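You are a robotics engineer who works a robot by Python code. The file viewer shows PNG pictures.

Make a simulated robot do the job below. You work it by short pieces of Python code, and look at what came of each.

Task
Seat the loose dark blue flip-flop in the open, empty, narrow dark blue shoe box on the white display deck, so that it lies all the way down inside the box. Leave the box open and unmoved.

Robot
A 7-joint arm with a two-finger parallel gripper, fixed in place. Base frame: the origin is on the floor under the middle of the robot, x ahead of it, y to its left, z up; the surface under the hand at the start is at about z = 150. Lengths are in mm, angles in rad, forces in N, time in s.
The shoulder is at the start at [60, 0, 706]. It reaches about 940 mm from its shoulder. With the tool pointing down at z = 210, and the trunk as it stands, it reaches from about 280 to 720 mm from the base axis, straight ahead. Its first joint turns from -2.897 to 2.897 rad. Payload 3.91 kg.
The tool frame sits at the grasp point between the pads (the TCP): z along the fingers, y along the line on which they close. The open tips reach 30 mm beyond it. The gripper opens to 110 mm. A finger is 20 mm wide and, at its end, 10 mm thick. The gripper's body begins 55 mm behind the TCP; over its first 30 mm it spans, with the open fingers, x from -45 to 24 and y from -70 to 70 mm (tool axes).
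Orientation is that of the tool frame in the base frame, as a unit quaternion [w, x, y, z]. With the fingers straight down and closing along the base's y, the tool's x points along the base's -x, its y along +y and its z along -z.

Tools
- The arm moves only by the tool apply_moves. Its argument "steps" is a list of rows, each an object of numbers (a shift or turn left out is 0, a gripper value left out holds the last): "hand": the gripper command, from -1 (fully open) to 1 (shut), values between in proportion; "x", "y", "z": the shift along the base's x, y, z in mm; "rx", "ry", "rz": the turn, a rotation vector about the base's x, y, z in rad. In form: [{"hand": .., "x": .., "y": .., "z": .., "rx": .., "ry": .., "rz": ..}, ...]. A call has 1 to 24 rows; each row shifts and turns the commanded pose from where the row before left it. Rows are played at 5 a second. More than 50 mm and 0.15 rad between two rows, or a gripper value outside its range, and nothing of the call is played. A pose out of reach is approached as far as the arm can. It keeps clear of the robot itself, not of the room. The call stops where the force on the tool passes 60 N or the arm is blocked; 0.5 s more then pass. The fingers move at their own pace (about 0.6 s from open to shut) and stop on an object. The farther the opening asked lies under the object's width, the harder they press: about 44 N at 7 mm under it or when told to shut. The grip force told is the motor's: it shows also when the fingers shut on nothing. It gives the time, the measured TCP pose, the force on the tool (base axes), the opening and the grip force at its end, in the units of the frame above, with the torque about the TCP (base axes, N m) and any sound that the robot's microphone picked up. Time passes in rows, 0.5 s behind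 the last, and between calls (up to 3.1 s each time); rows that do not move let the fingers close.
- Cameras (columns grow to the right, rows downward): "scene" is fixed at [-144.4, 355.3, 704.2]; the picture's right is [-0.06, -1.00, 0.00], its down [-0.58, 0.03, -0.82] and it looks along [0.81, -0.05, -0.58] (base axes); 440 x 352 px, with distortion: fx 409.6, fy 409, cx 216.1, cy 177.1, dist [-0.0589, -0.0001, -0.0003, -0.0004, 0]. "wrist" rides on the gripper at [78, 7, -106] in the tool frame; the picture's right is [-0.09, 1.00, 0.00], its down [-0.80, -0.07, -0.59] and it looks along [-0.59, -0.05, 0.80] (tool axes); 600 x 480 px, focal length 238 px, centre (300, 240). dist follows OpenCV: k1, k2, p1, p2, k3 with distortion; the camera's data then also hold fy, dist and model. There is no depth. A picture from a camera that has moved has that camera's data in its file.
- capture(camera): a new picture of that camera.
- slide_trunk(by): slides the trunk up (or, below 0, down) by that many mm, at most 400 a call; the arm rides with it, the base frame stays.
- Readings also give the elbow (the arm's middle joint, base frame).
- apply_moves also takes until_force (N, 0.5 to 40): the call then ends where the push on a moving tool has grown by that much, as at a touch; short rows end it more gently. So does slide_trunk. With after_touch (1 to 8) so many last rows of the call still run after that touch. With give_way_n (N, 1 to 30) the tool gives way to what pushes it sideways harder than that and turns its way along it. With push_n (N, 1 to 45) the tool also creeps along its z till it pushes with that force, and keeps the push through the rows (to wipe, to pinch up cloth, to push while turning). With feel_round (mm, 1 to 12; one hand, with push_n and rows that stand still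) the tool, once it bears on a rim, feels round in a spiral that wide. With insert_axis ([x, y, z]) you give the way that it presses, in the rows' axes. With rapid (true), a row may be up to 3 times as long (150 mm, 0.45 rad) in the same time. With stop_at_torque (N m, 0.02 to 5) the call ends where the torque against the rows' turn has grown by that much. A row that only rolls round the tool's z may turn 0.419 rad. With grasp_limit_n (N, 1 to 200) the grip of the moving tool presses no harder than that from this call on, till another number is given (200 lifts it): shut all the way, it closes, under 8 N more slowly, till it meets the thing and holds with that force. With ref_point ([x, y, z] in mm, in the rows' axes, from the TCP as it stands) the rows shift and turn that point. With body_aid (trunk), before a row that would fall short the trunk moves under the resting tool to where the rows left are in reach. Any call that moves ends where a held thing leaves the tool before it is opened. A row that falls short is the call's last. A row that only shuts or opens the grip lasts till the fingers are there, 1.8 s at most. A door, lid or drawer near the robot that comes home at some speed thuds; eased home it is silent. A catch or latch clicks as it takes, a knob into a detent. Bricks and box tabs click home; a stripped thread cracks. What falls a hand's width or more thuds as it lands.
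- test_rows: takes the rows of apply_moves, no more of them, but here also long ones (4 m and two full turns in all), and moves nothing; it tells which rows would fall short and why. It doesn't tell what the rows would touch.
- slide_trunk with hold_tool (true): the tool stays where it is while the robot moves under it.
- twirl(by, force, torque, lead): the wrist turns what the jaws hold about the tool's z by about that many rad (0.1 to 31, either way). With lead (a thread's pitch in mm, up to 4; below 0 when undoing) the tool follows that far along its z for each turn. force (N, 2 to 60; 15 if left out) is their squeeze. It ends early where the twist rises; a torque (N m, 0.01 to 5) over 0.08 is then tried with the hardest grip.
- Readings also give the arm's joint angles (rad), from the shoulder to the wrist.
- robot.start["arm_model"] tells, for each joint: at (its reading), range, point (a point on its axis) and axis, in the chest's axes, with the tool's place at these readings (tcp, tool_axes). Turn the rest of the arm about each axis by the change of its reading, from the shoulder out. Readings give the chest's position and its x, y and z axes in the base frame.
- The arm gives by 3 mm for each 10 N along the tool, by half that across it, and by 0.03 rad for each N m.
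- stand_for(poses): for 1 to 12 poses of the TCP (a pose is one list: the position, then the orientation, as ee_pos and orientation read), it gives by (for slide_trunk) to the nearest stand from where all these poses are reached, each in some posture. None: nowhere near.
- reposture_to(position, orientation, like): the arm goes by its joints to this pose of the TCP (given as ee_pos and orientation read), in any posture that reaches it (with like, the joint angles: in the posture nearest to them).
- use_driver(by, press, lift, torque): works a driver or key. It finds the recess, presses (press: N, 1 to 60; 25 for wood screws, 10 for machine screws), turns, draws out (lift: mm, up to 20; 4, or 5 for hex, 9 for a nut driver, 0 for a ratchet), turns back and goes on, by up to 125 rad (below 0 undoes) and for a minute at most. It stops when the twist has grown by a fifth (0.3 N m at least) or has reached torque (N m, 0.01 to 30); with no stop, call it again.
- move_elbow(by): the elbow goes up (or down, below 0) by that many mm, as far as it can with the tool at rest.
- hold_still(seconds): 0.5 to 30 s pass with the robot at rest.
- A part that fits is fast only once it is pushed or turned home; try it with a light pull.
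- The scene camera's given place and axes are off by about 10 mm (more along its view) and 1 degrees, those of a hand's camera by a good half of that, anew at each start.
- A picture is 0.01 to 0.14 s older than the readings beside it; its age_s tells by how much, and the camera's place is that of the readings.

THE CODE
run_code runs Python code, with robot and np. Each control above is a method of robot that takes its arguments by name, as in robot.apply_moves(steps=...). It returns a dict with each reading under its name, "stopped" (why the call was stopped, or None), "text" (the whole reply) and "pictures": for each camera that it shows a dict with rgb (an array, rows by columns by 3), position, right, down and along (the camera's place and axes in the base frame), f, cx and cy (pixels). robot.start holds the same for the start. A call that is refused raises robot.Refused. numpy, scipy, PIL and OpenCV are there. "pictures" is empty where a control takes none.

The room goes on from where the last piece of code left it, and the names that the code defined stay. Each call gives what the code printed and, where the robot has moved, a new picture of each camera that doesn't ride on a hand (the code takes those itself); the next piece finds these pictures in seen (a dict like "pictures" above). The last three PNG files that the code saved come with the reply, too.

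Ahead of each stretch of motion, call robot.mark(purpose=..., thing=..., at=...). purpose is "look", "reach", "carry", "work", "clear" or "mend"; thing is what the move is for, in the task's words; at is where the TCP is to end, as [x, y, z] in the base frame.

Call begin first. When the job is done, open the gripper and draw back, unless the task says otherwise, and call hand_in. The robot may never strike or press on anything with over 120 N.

Request:
begin()

```text
The code runs in /workdir/runs/start0.
time_s: 0.0
ee_pos: [528.0, 86.9, 425.1]
orientation: [0.0, 0.0, 1.0, 0.0]
wrist_force: [0.6, 0.2, 0.8]
moment: [0.01, -0.01, -0.02]
opening: 109.9
grip_force: 0.1
joint angles: [-0.197, 0.822, -0.014, 1.918, 0.026, 0.403, 0.164]
elbow: [359.4, 58.6, 937.3]
trunk travel left (down, up): [-151.0, 459.0]
chest position: [-0.7, -0.1, 706.4]
chest axes: [[1.0, 0.0004, -0.0001], [-0.0004, 1.0, -0.0001], [0.0001, 0.0001, 1.0]]
at 0 s; pictures: scene
```

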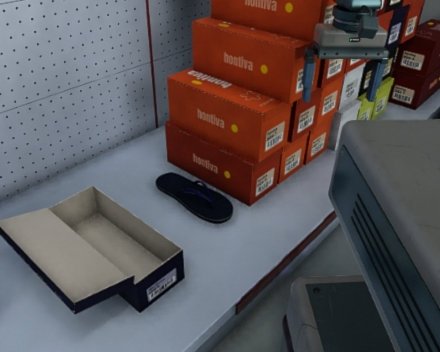

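```python
import numpy as np, cv2
from PIL import Image
print(robot.start.keys())
print(robot.start['arm_model'])
s=robot.capture(camera='scene'); w=robot.capture(camera='wrist')
print(s['text']); print(w['text'])
S=s['pictures']['scene']; W=w['pictures']['wrist']
for P in (S,W):
    print({k:v for k,v in P.items() if k!='rgb'})
Image.fromarray(S['rgb']).resize((1320,1056),Image.LANCZOS).save('s0.png')
Image.fromarray(W['rgb']).resize((1200,960),Image.LANCZOS).save('w0.png')
```

```text
dict_keys(['stopped', 'text', 'time_s', 'ee_pos', 'orientation', 'wrist_force', 'moment', 'opening', 'grip_force', 'joint angles', 'elbow', 'trunk travel left (down, up)', 'chest position', 'chest axes', 'pictures', 'arm_model'])
{'at': [-0.1974, 0.82118, -0.01431, 1.91812, 0.02601, 0.40247, 0.16319], 'range': [[-2.86234, 2.86234], [-1.46608, 2.05949], [-2.56563, 2.56563], [0.03491, 2.56563], [-2.86234, 2.86234], [-2.00713, 2.00713], [-3.00197, 3.00197]], 'point': [[60.0, -0.1, -159.9], [59.9, -0.1, 0.1], [141.8, 16.3, 77.7], [358.0, 59.0, 231.3], [435.5, 72.7, 143.1], [527.5, 87.9, -75.9], [527.5, 87.9, -145.9]], 'axis': [[0.0001, 0.0001, -1.0], [-0.1961, 0.9806, 0.0001], [0.7177, 0.1435, 0.6814], [-0.1865, 0.9824, -0.0104], [0.3866, 0.0636, -0.92], [-0.1629, 0.9866, -0.0002], [0.0002, -0.0002, -1.0]], 'slides': [False, False, False, False, False, False, False], 'tcp': [527.5, 87.8, -280.9], 'tool_axes': [[-1.0, -0.0004, -0.0002], [-0.0004, 1.0, -0.0002], [0.0002, -0.0002, -1.0]]}
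taken
taken
{'position': array([-144.4,  355.3,  704.2]), 'right': array([-0.057 , -0.9984,  0.    ]), 'down': array([-0.5766,  0.0329, -0.8164]), 'along': array([ 0.815 , -0.0465, -0.5776]), 'f': 409.6, 'cx': 216.1, 'cy': 177.1, 'fy': 409.0, 'dist': array([-0.0589, -0.0001, -0.0003, -0.0004,  0.    ]), 'model': 'radial', 'age_s': 0.107}
{'position': array([448.5,  95.6, 533.2]), 'right': array([ 0.0864,  0.9963, -0.0013]), 'down': array([ 0.8005, -0.0686,  0.5954]), 'along': array([ 0.5931, -0.0526, -0.8034]), 'f': 238.2, 'cx': 300.0, 'cy': 240.0, 'age_s': 0.107}
at 0 s; pictures: s0.png, w0.png
```

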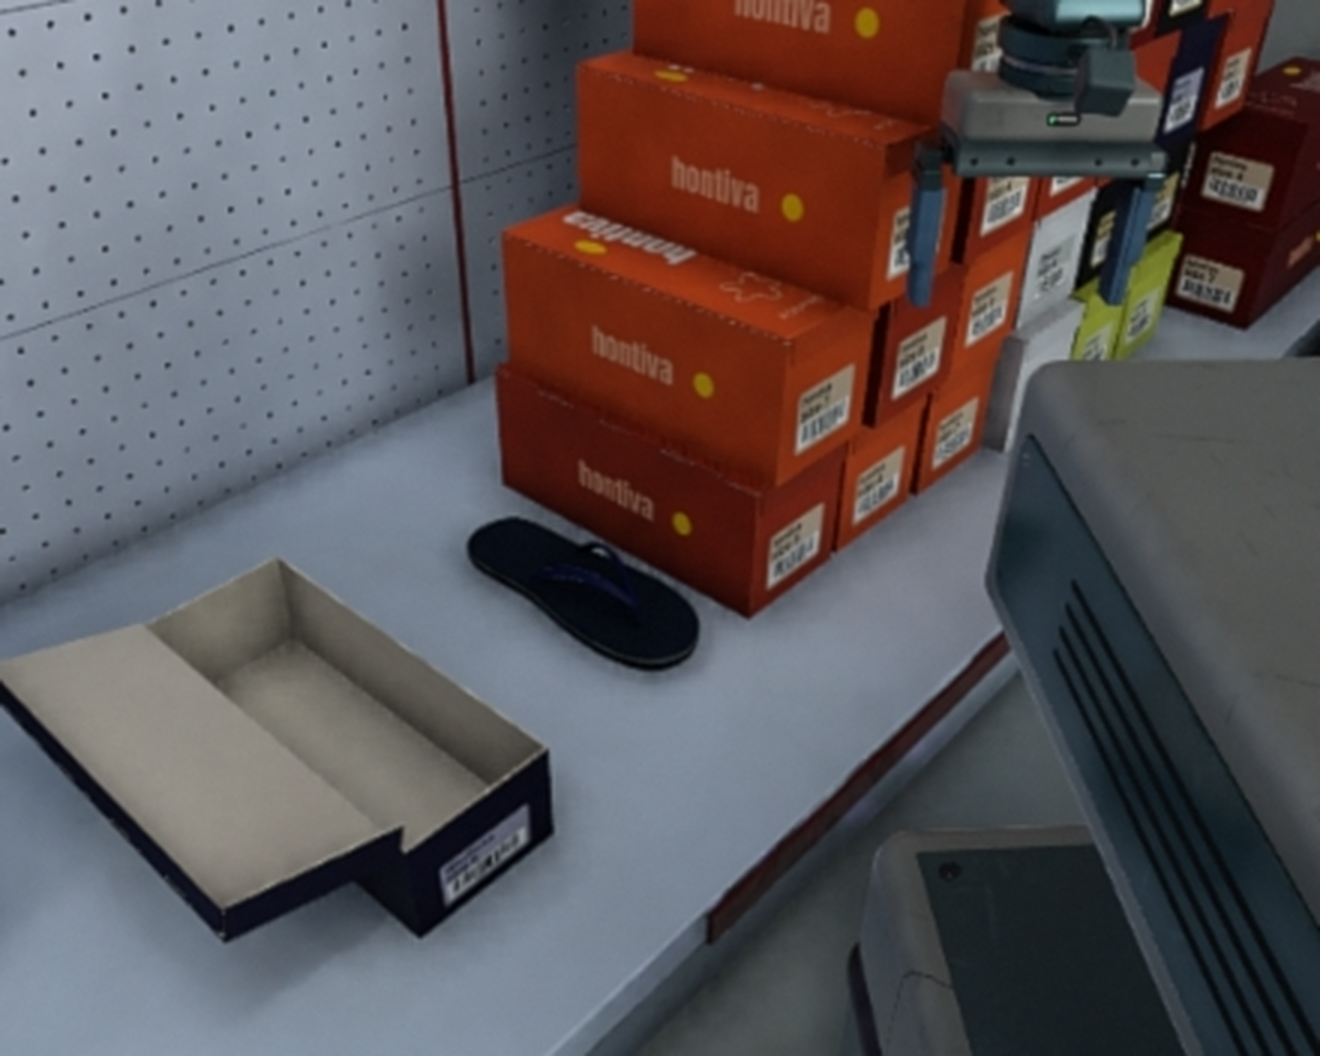

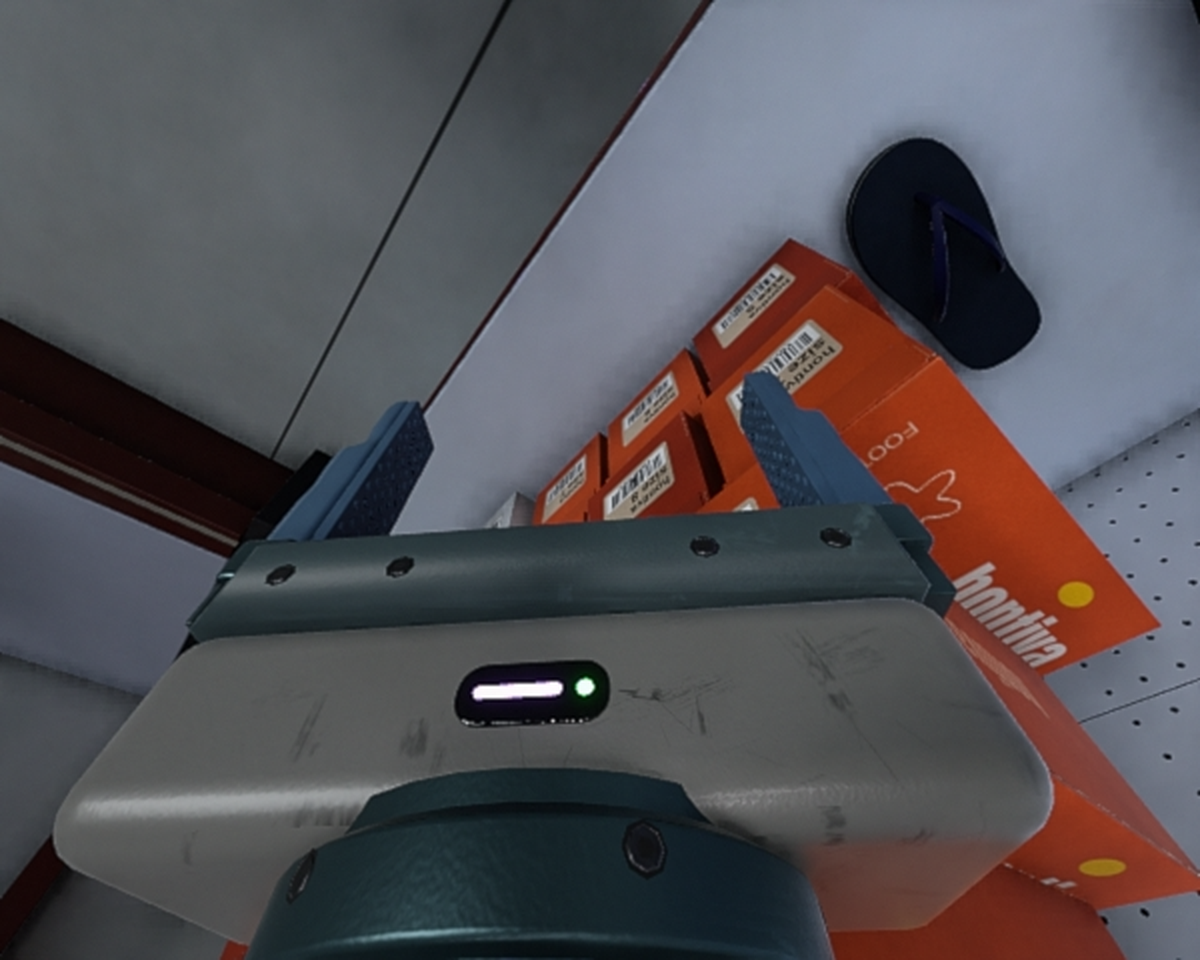

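```python
def ray(P,u,v):
    if 'dist' in P and P['dist'] is not None:
        K=np.array([[P['f'],0,P['cx']],[0,P.get('fy',P['f']),P['cy']],[0,0,1]])
        x,y=cv2.undistortPoints(np.array([[[u,v]]],float),K,np.array(P['dist']))[0,0]
    else:
        x=(u-P['cx'])/P['f']; y=(v-P['cy'])/P['f']
    d=np.array(P['along'])+x*np.array(P['right'])+y*np.array(P['down'])
    return np.array(P['position'],float),d/np.linalg.norm(d)
def onz(P,u,v,z):
    o,d=ray(P,u,v); return o+d*(z-o[2])/d[2]
def proj(P,X):
    X=np.atleast_2d(X)-P['position']
    z=X@P['along']; x=X@P['right']/z; y=X@P['down']/z
    if 'dist' in P:
        k1,k2,p1,p2,k3=P['dist']; r2=x*x+y*y; f=1+k1*r2+k2*r2*r2
        x,y=x*f+2*p1*x*y+p2*(r2+2*x*x), y*f+p1*(r2+2*y*y)+2*p2*x*y
    return np.c_[P['cx']+P['f']*x,P['cy']+P.get('fy',P['f'])*y]
def tri(*obs):
    A=np.zeros((3,3));b=np.zeros(3);R=[]
    for P,u,v in obs:
        o,d=ray(P,u,v);M=np.eye(3)-np.outer(d,d);A+=M;b+=M@o;R.append((M,o))
    X=np.linalg.solve(A,b)
    return X.round(1),[round(float(np.linalg.norm(M@(X-o))),1) for M,o in R]
def crop(P,box,k,name,gamma=1.0,grid=10):
    x0,y0,x1,y1=box
    a=(255*(P['rgb']/255.)**gamma).astype(np.uint8)[y0:y1,x0:x1]
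    a=cv2.resize(a,None,fx=k,fy=k,interpolation=cv2.INTER_CUBIC)
    if grid:
        for x in range((x0//grid+1)*grid,x1,grid):
            X=int((x-x0+.5)*k); cv2.line(a,(X,0),(X,8),(255,255,0),1); cv2.putText(a,str(x),(X-12,20),0,0.38,(255,255,0),1)
            for y in range((y0//grid+1)*grid,y1,grid):
                cv2.circle(a,(X,int((y-y0+.5)*k)),1,(255,255,0),-1)
        for y in range((y0//grid+1)*grid,y1,grid):
            Y=int((y-y0+.5)*k); cv2.putText(a,str(y),(0,Y+4),0,0.38,(255,255,0),1)
    Image.fromarray(a).save(name)
S0,W0=S,W
crop(S,(145,150,290,235),9,'a.png',0.5)
crop(W,(380,55,535,195),8,'b.png',0.5)
crop(S,(0,175,200,325),7,'c.png',0.7)
print(tri((S,750/3-.33,617/3-.33),(W,790/2-.25,238/2-.25)))
print(tri((S,792/3-.33,342/3-.33),(W,937/2-.25,356/2-.25)))
print(tri((S,502/3-.33,232/3-.33),(W,1160/2-.25,626/2-.25)))
print(tri((S,835/3-.33,552/3-.33),(W,694/2-.25,340/2-.25)))
```

```text
(array([530.4, 237.2, 142.7]), [8.5, 8.5])
(array([534.1, 224.1, 358.3]), [6.2, 6.2])
(array([721.2, 413. , 359.2]), [6.1, 6.1])
(array([598.7, 165.4, 149.4]), [6.5, 6.5])
at 0 s; pictures: a.png, b.png, c.png
```

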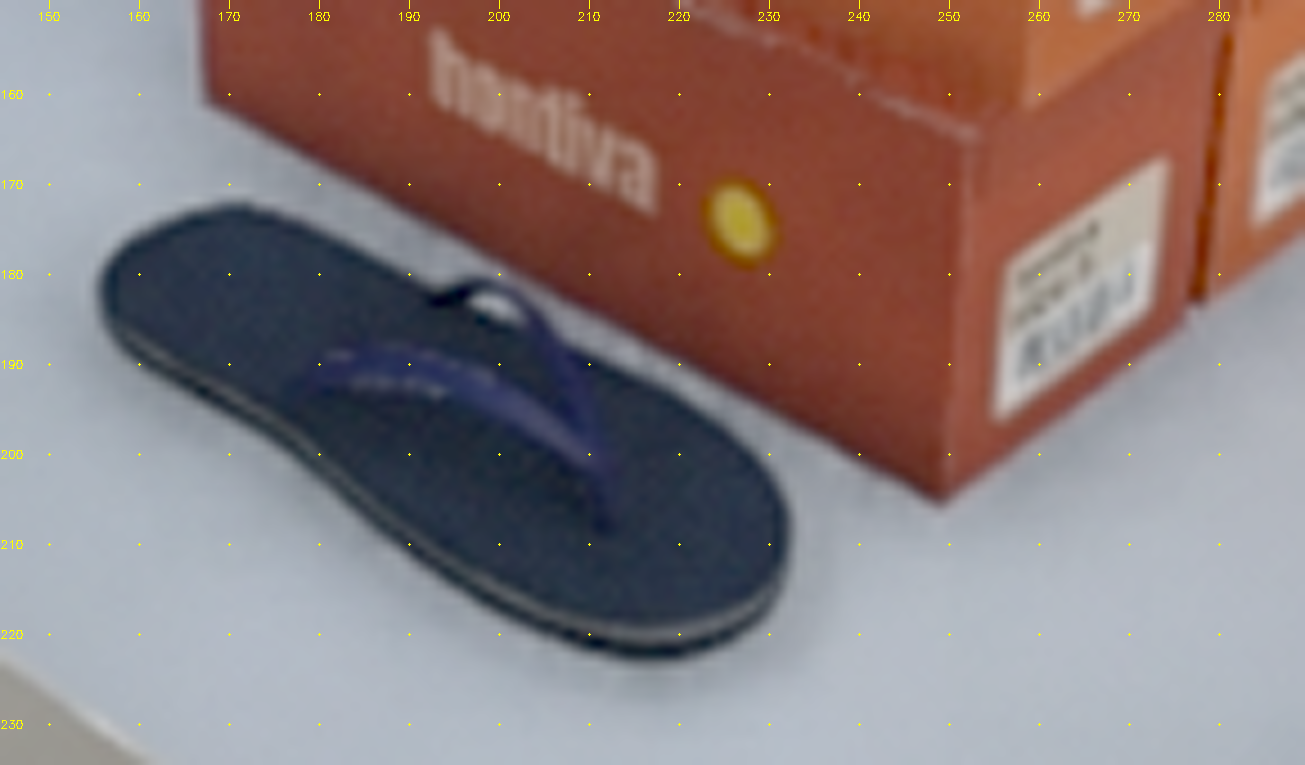

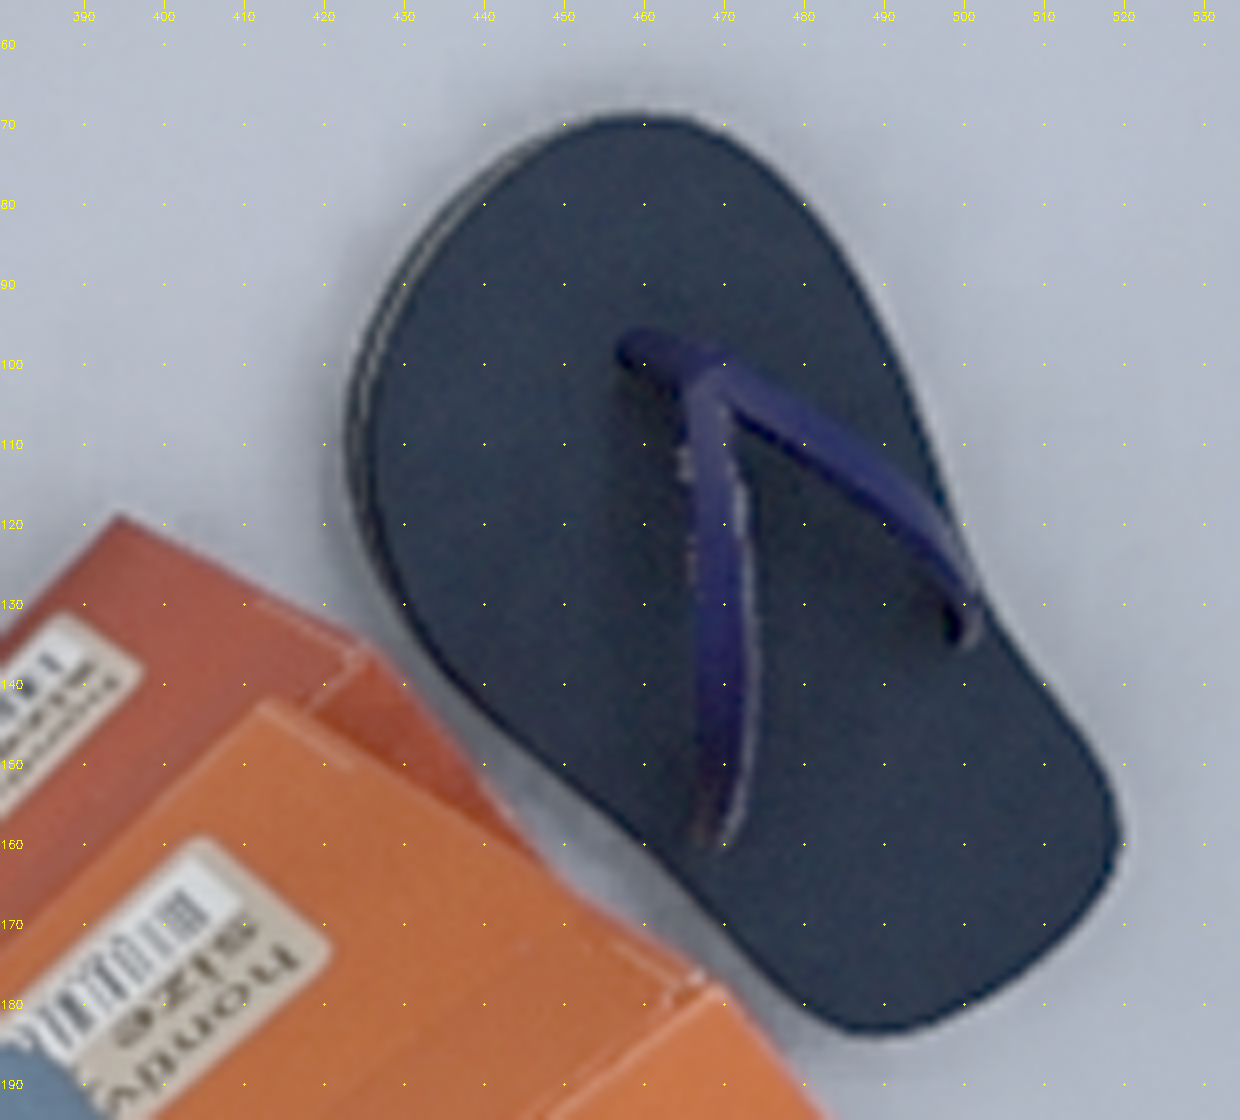

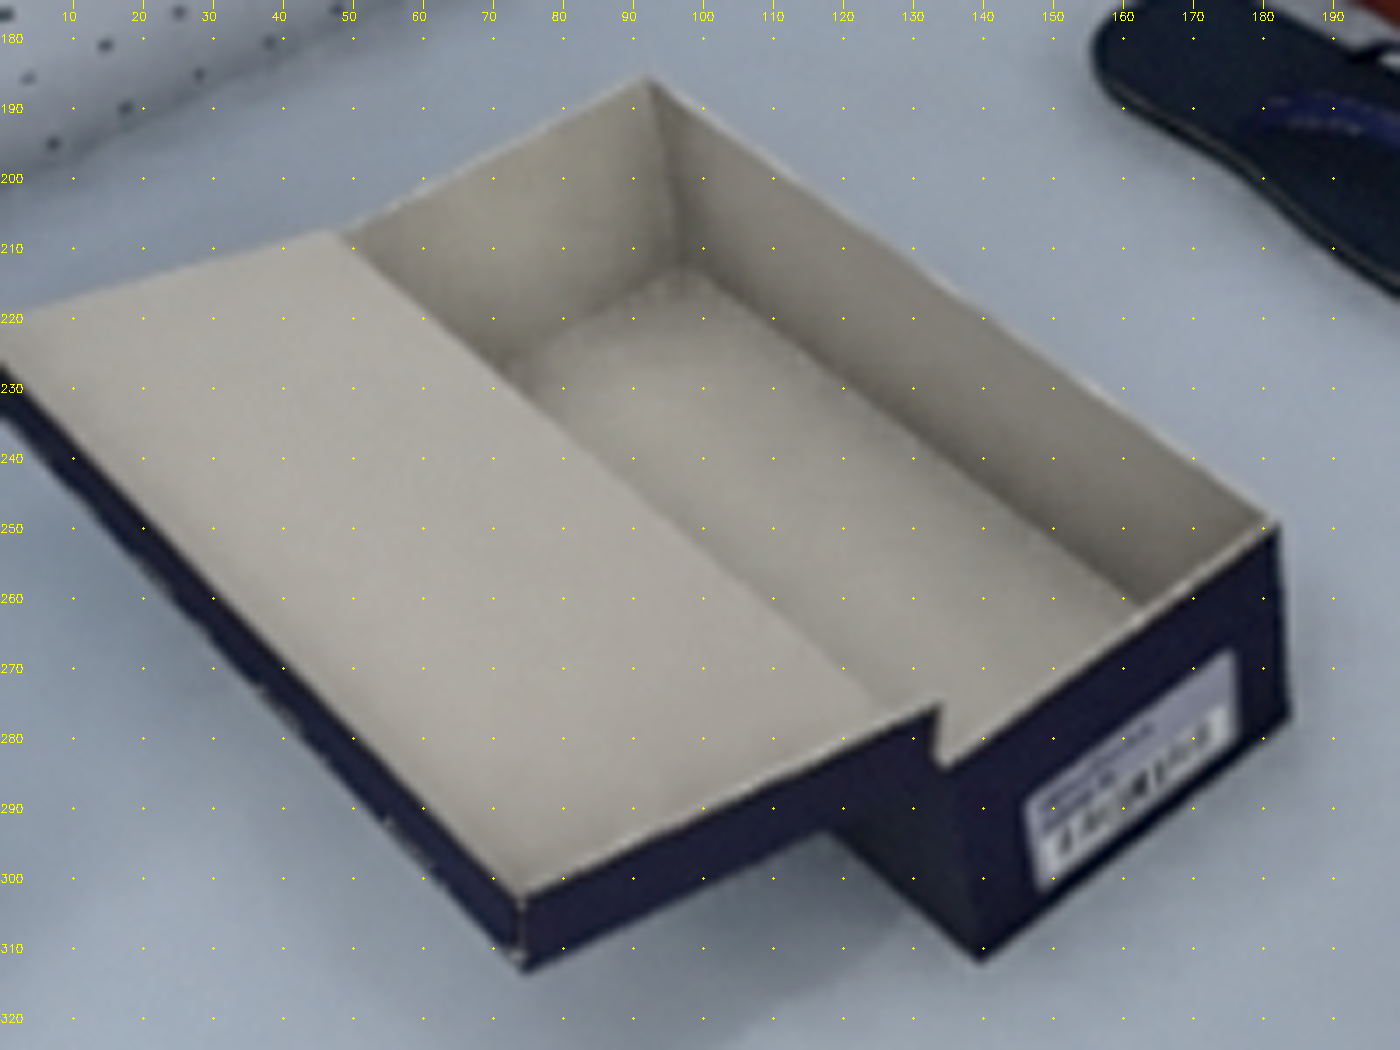

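```python
z0=150
print('box bottom', onz(S,139.5,312.3,z0), onz(S,184,277,z0), 'inner far', onz(S,97.5,212,z0+2))
for zz in (210,220,225,230):
    c=[onz(S,u,v,zz) for u,v in [(134,284.5),(182.3,249),(92.3,185.3),(48,208)]]
    print(zz,np.round(c)[:,:2].tolist(),[round(np.linalg.norm(c[i]-c[(i+1)%4])) for i in range(4)])
print('post',tri((S,211.5,208),(W,458.5,98.5)))
print('junction',tri((S,211,201),(W,468,102)))
print('L anchor',tri((S,178.5,192.5),(W,499,134)))
print('R anchor',tri((S,193,183),(W,468,159.5)))
def ortho(P,z,xr,yr,k=2,gamma=.6):
    xs=np.arange(xr[1],xr[0],-1/k); ys=np.arange(yr[1],yr[0],-1/k)
    Y,X=np.meshgrid(ys,xs)
    uv=proj(P,np.c_[X.ravel(),Y.ravel(),np.full(X.size,z)]).astype(np.float32)
    a=cv2.remap((255*(P['rgb']/255.)**gamma).astype(np.uint8),uv[:,0].reshape(X.shape),uv[:,1].reshape(X.shape),cv2.INTER_CUBIC)
    for x in range((xr[0]//50+1)*50,xr[1],50):
        r=int((xr[1]-x)*k); cv2.line(a,(0,r),(a.shape[1],r),(255,255,0),1); cv2.putText(a,'x%d'%x,(0,r-2),0,.4,(255,255,0),1)
    for y in range((yr[0]//50+1)*50,yr[1],50):
        c=int((yr[1]-y)*k); cv2.line(a,(c,0),(c,a.shape[0]),(255,255,0),1); cv2.putText(a,'y%d'%y,(c+2,12),0,.4,(255,255,0),1)
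    return a
Image.fromarray(ortho(S,163,(200,800),(150,700))).save('a.png')
Image.fromarray(ortho(W,163,(200,800),(150,700))).save('b.png')
tcp=np.array(robot.start['ee_pos'])
pts=np.array([tcp+[dx,dy,-30] for dy in (65,55,-55,-65) for dx in (-10,10)])
print(proj(S,pts).round(1)); print(proj(W,pts).round(1))
crop(S,(285,0,410,120),9,'c.png',0.7)
```

```text
box bottom [268.66981415 454.91671608 150.        ] [338.72509251 383.87093938 150.        ] inner far [522.44232342 565.80856316 152.        ]
210 [[275.0, 457.0], [348.0, 384.0], [538.0, 569.0], [469.0, 641.0]] [103, 266, 99, 267]
220 [[267.0, 455.0], [338.0, 383.0], [524.0, 565.0], [457.0, 635.0]] [101, 261, 97, 262]
225 [[263.0, 454.0], [333.0, 383.0], [518.0, 563.0], [451.0, 632.0]] [100, 258, 96, 259]
230 [[258.0, 453.0], [328.0, 383.0], [511.0, 561.0], [444.0, 629.0]] [99, 255, 95, 256]
post (array([511.1, 319.7, 152.9]), [10.0, 10.0])
junction (array([512.9, 321.8, 171.2]), [8.5, 8.5])
L anchor (array([562.8, 390.8, 156.9]), [9.0, 9.0])
R anchor (array([598.9, 358.7, 154.8]), [9.1, 9.1])
[[308.6 100.9]
 [306.   96.3]
 [314.1 100.8]
 [311.3  96.2]
 [373.5  99.8]
 [369.5  95.2]
 [378.8  99.7]
 [374.7  95.1]]
[[399.4 191.4]
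 [394.7 218.6]
 [383.2 192.6]
 [379.7 219.7]
 [212.3 206. ]
 [220.9 231.2]
 [197.4 207.1]
 [207.1 232.2]]
at 0 s; pictures: a.png, b.png, c.png
```

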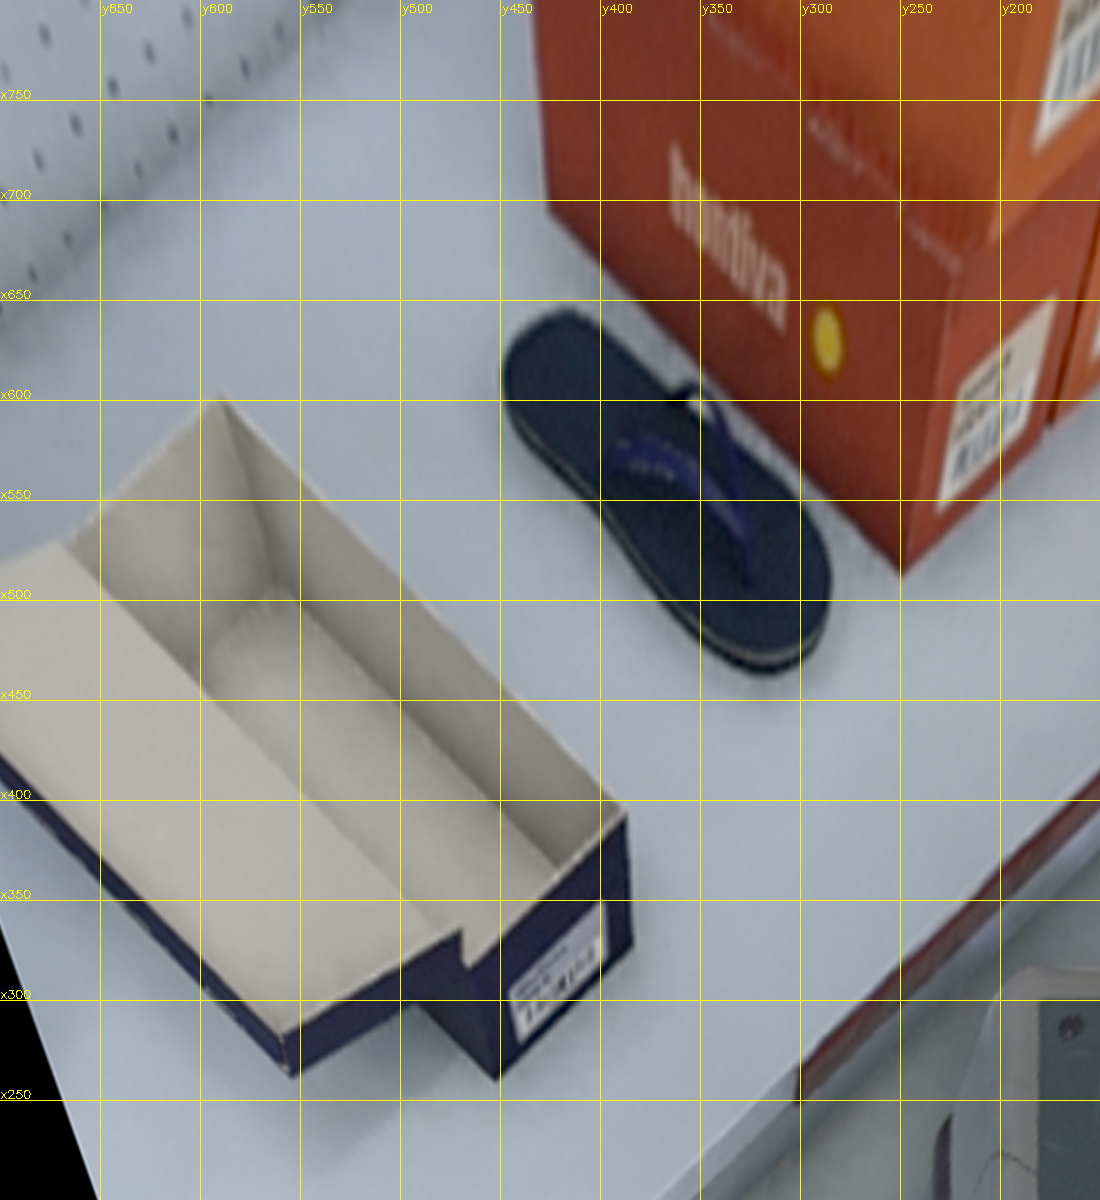

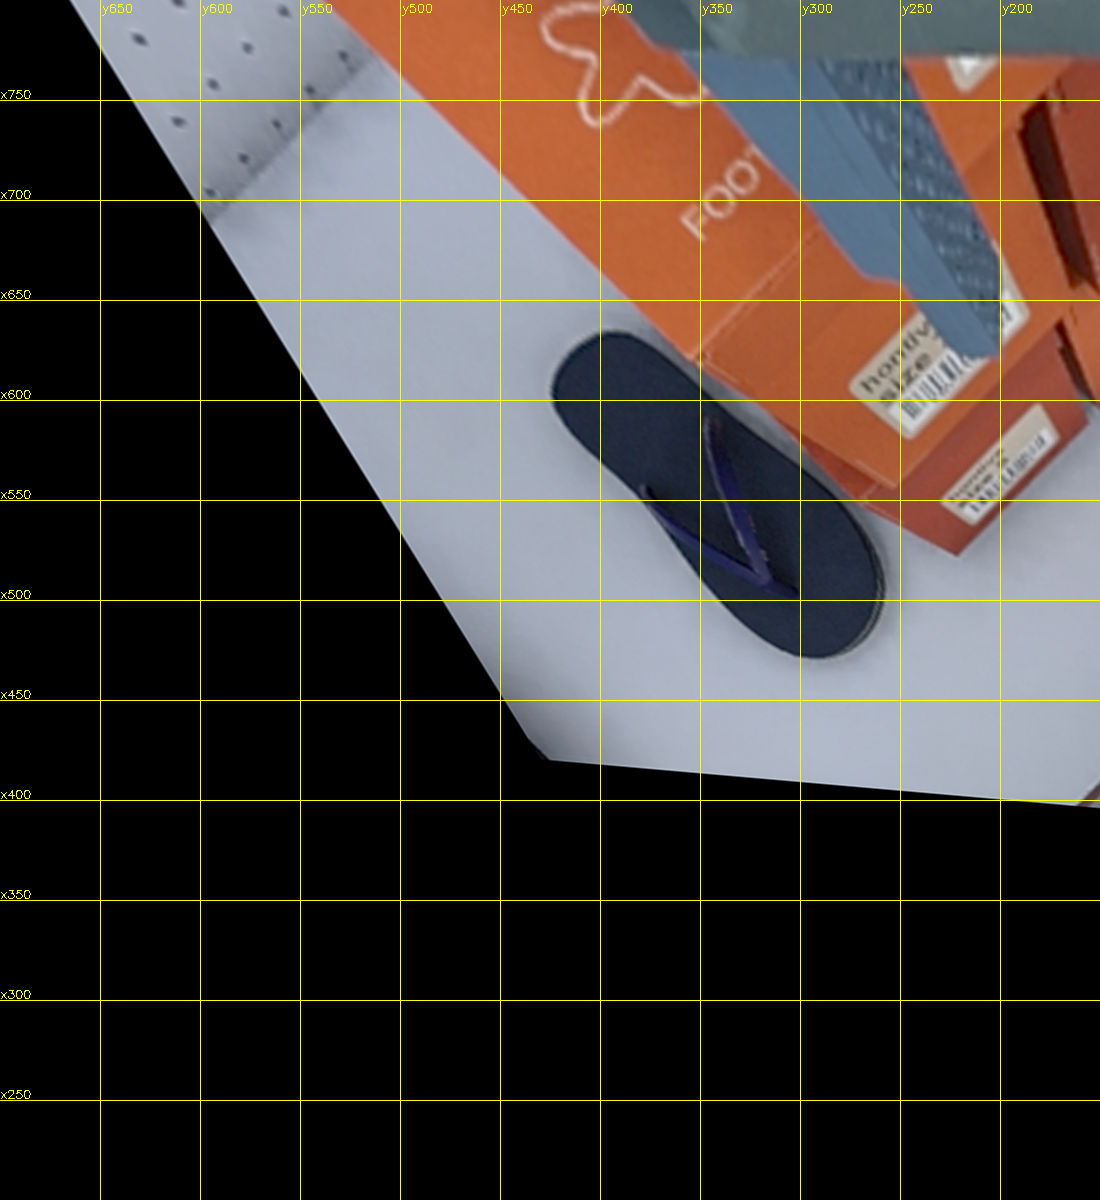

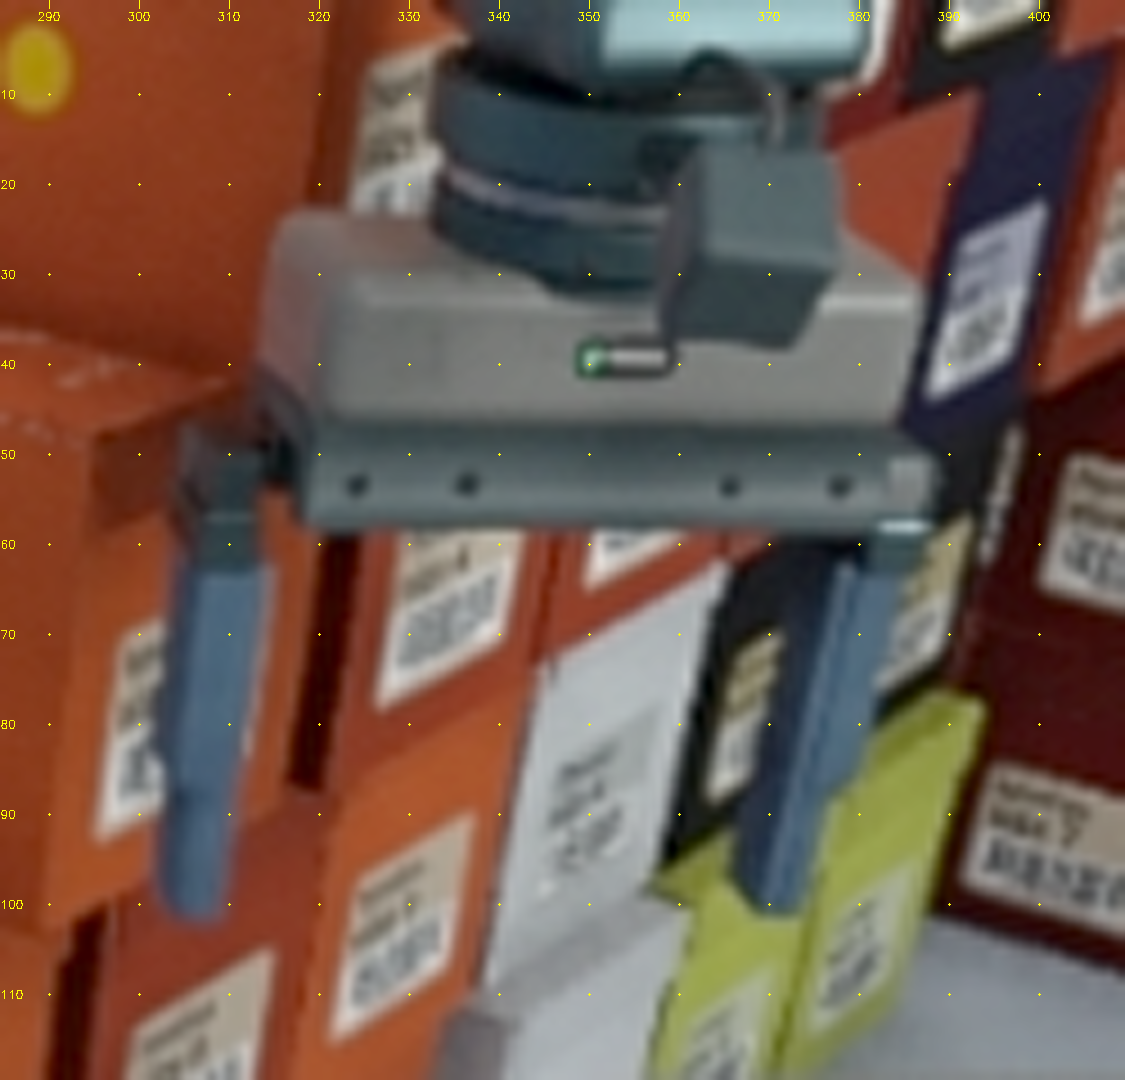

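```python
from scipy.spatial.transform import Rotation as Rot, Slerp
A=np.radians(44); U=np.array([np.cos(A),np.sin(A),0]); N=np.array([-np.sin(A),np.cos(A),0]); Z=np.array([0,0,1.])
def unz(u,n,z): return u*U+n*N+z*Z
def tounz(p): p=np.asarray(p); return np.stack([p@U,p@N,p@Z],-1)
def q2R(q): return Rot.from_quat([q[1],q[2],q[3],q[0]])
Rdown=q2R([0,0,1,0])
def Ryaw(deg): return Rot.from_rotvec([0,0,np.radians(deg)])*Rdown
state=dict(robot.start)
def plan(ctrl,Rt,h0,h1,n,st=None):
    st=st or state
    P=[np.array(st['ee_pos'],float)]+[np.array(c,float) for c in ctrl]
    R0=q2R(st['orientation']); rv=(Rt*R0.inv()).as_rotvec()
    def bez(t):
        Q=list(P)
        while len(Q)>1: Q=[a*(1-t)+b*t for a,b in zip(Q[:-1],Q[1:])]
        return Q[0]
    ts=np.linspace(0,1,n+1); ts=0.35*ts+0.65*(3*ts**2-2*ts**3)
    rows=[]
    for a,b in zip(ts[:-1],ts[1:]):
        d=bez(b)-bez(a); r=rv*(b-a)
        row=dict(x=float(d[0]),y=float(d[1]),z=float(d[2]),rx=float(r[0]),ry=float(r[1]),rz=float(r[2]))
        if h1 is not None: row['hand']=float(h0+(h1-h0)*b)
        rows.append(row)
    return rows
views=[dict(S=S0,W=W0,pos=np.array(state['ee_pos']),R=q2R(state['orientation']),op=state['opening'])]
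def snap():
    s=robot.capture(camera='scene')['pictures']['scene']; w=robot.capture(camera='wrist')['pictures']['wrist']
    views.append(dict(S=s,W=w,pos=np.array(state['ee_pos']),R=q2R(state['orientation']),op=state['opening']))
    return s,w
def show(P,name,k,g=0.75):
    Image.fromarray((255*(P['rgb']/255.)**g).astype(np.uint8)).resize((int(P['rgb'].shape[1]*k),int(P['rgb'].shape[0]*k)),Image.LANCZOS).save(name)
print('3rd level corner',tounz(onz(S0,290,103,360)))
tgt=unz(570,-95,385)
rows=plan([unz(450,-110,415),tgt],Ryaw(44),-1,-1,11)
t=robot.test_rows(steps=rows); print(t['text'])
```

```text
3rd level corner [ 537.70732089 -285.52867548  360.        ]
every row is in reach
at 0 s; pictures: scene
```

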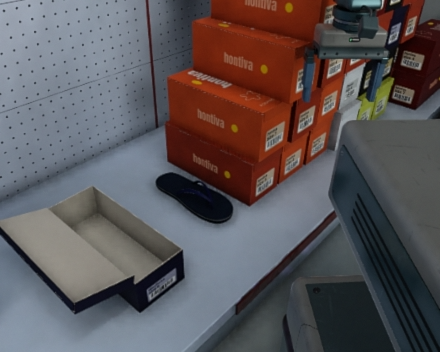

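```python
robot.mark(purpose='reach',thing='dark blue flip-flop',at=tgt.round(1).tolist())
state=robot.apply_moves(steps=rows); print(state['text'])
S1,W1=snap(); show(S1,'a.png',3); show(W1,'b.png',2)
```

```text
time_s: 2.7
ee_pos: [475.5, 328.3, 386.2]
orientation: [-0.001, -0.372, 0.928, -0.001]
wrist_force: [0.6, 0.0, -0.1]
moment: [-0.01, -0.03, 0.01]
opening: 109.9
grip_force: 0.1
joint angles: [-0.604, 0.984, 0.091, 1.688, -0.168, 0.48, 0.038]
elbow: [334.4, 197.0, 883.4]
joints allow a turn about the tool's z of: [4.014, -3.665]
trunk travel left (down, up): [-151.0, 459.0]
chest position: [-0.8, -0.0, 706.4]
chest axes: [[1.0, 0.0, 0.0], [0.0, 1.0, -0.0003], [0.0, 0.0003, 1.0]]
at 3 s; pictures: scene, a.png, b.png
```

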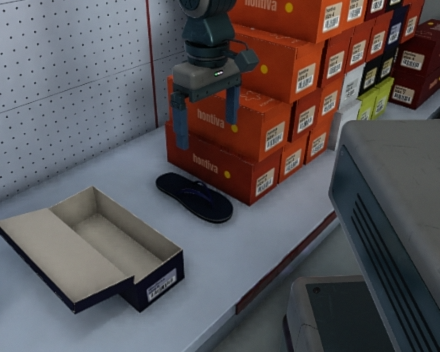

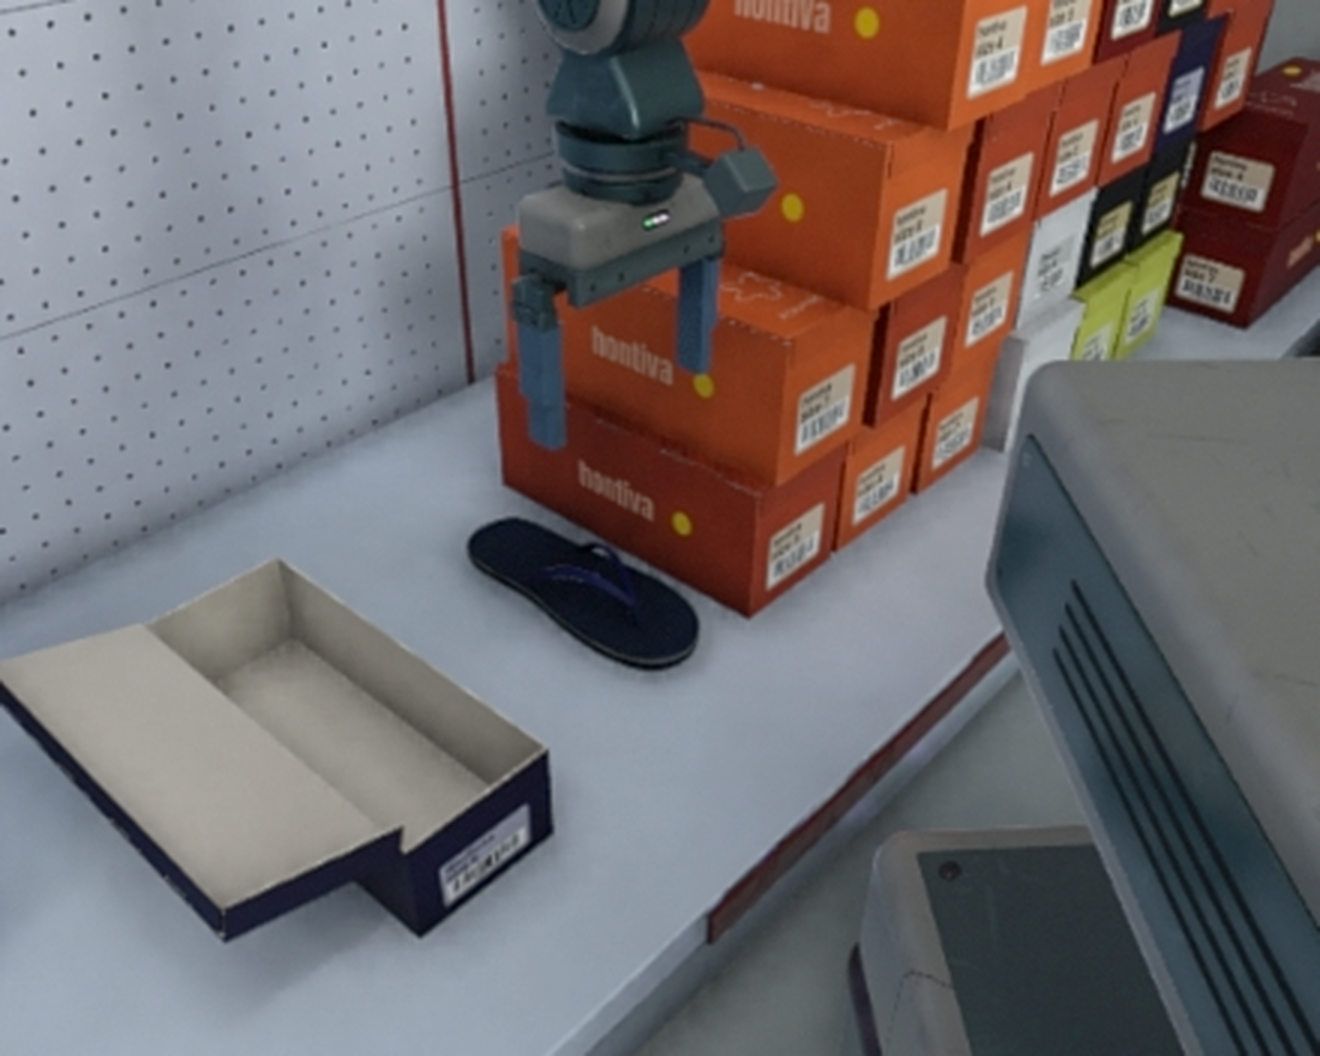

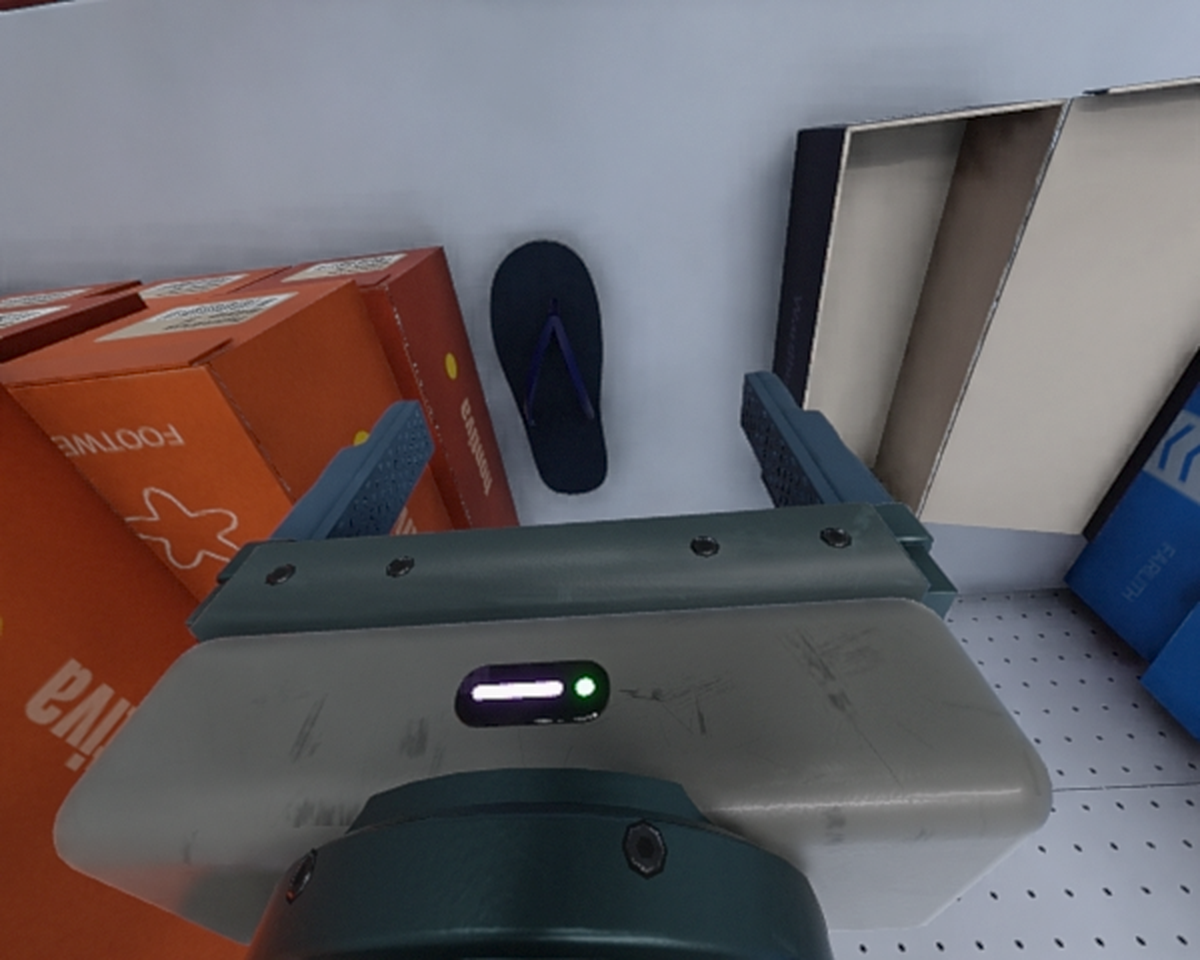

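```python
def avg(cam,n=6):
    Ps=[robot.capture(camera=cam)['pictures'][cam] for i in range(n)]
    P=dict(Ps[0]); P['rgb']=np.mean([p['rgb'].astype(float) for p in Ps],0); return P
W1a=avg('wrist',3); print(np.abs(W1a['rgb']-W1['rgb']).mean())
crop(W1,(200,110,325,255),8,'a.png',0.5)
crop(W1,(360,35,560,275),5,'b.png',0.6)
crop(W1,(70,110,240,280),7,'c.png',0.6)
```

```text
1.5280343364197528
at 3 s; pictures: a.png, b.png, c.png
```

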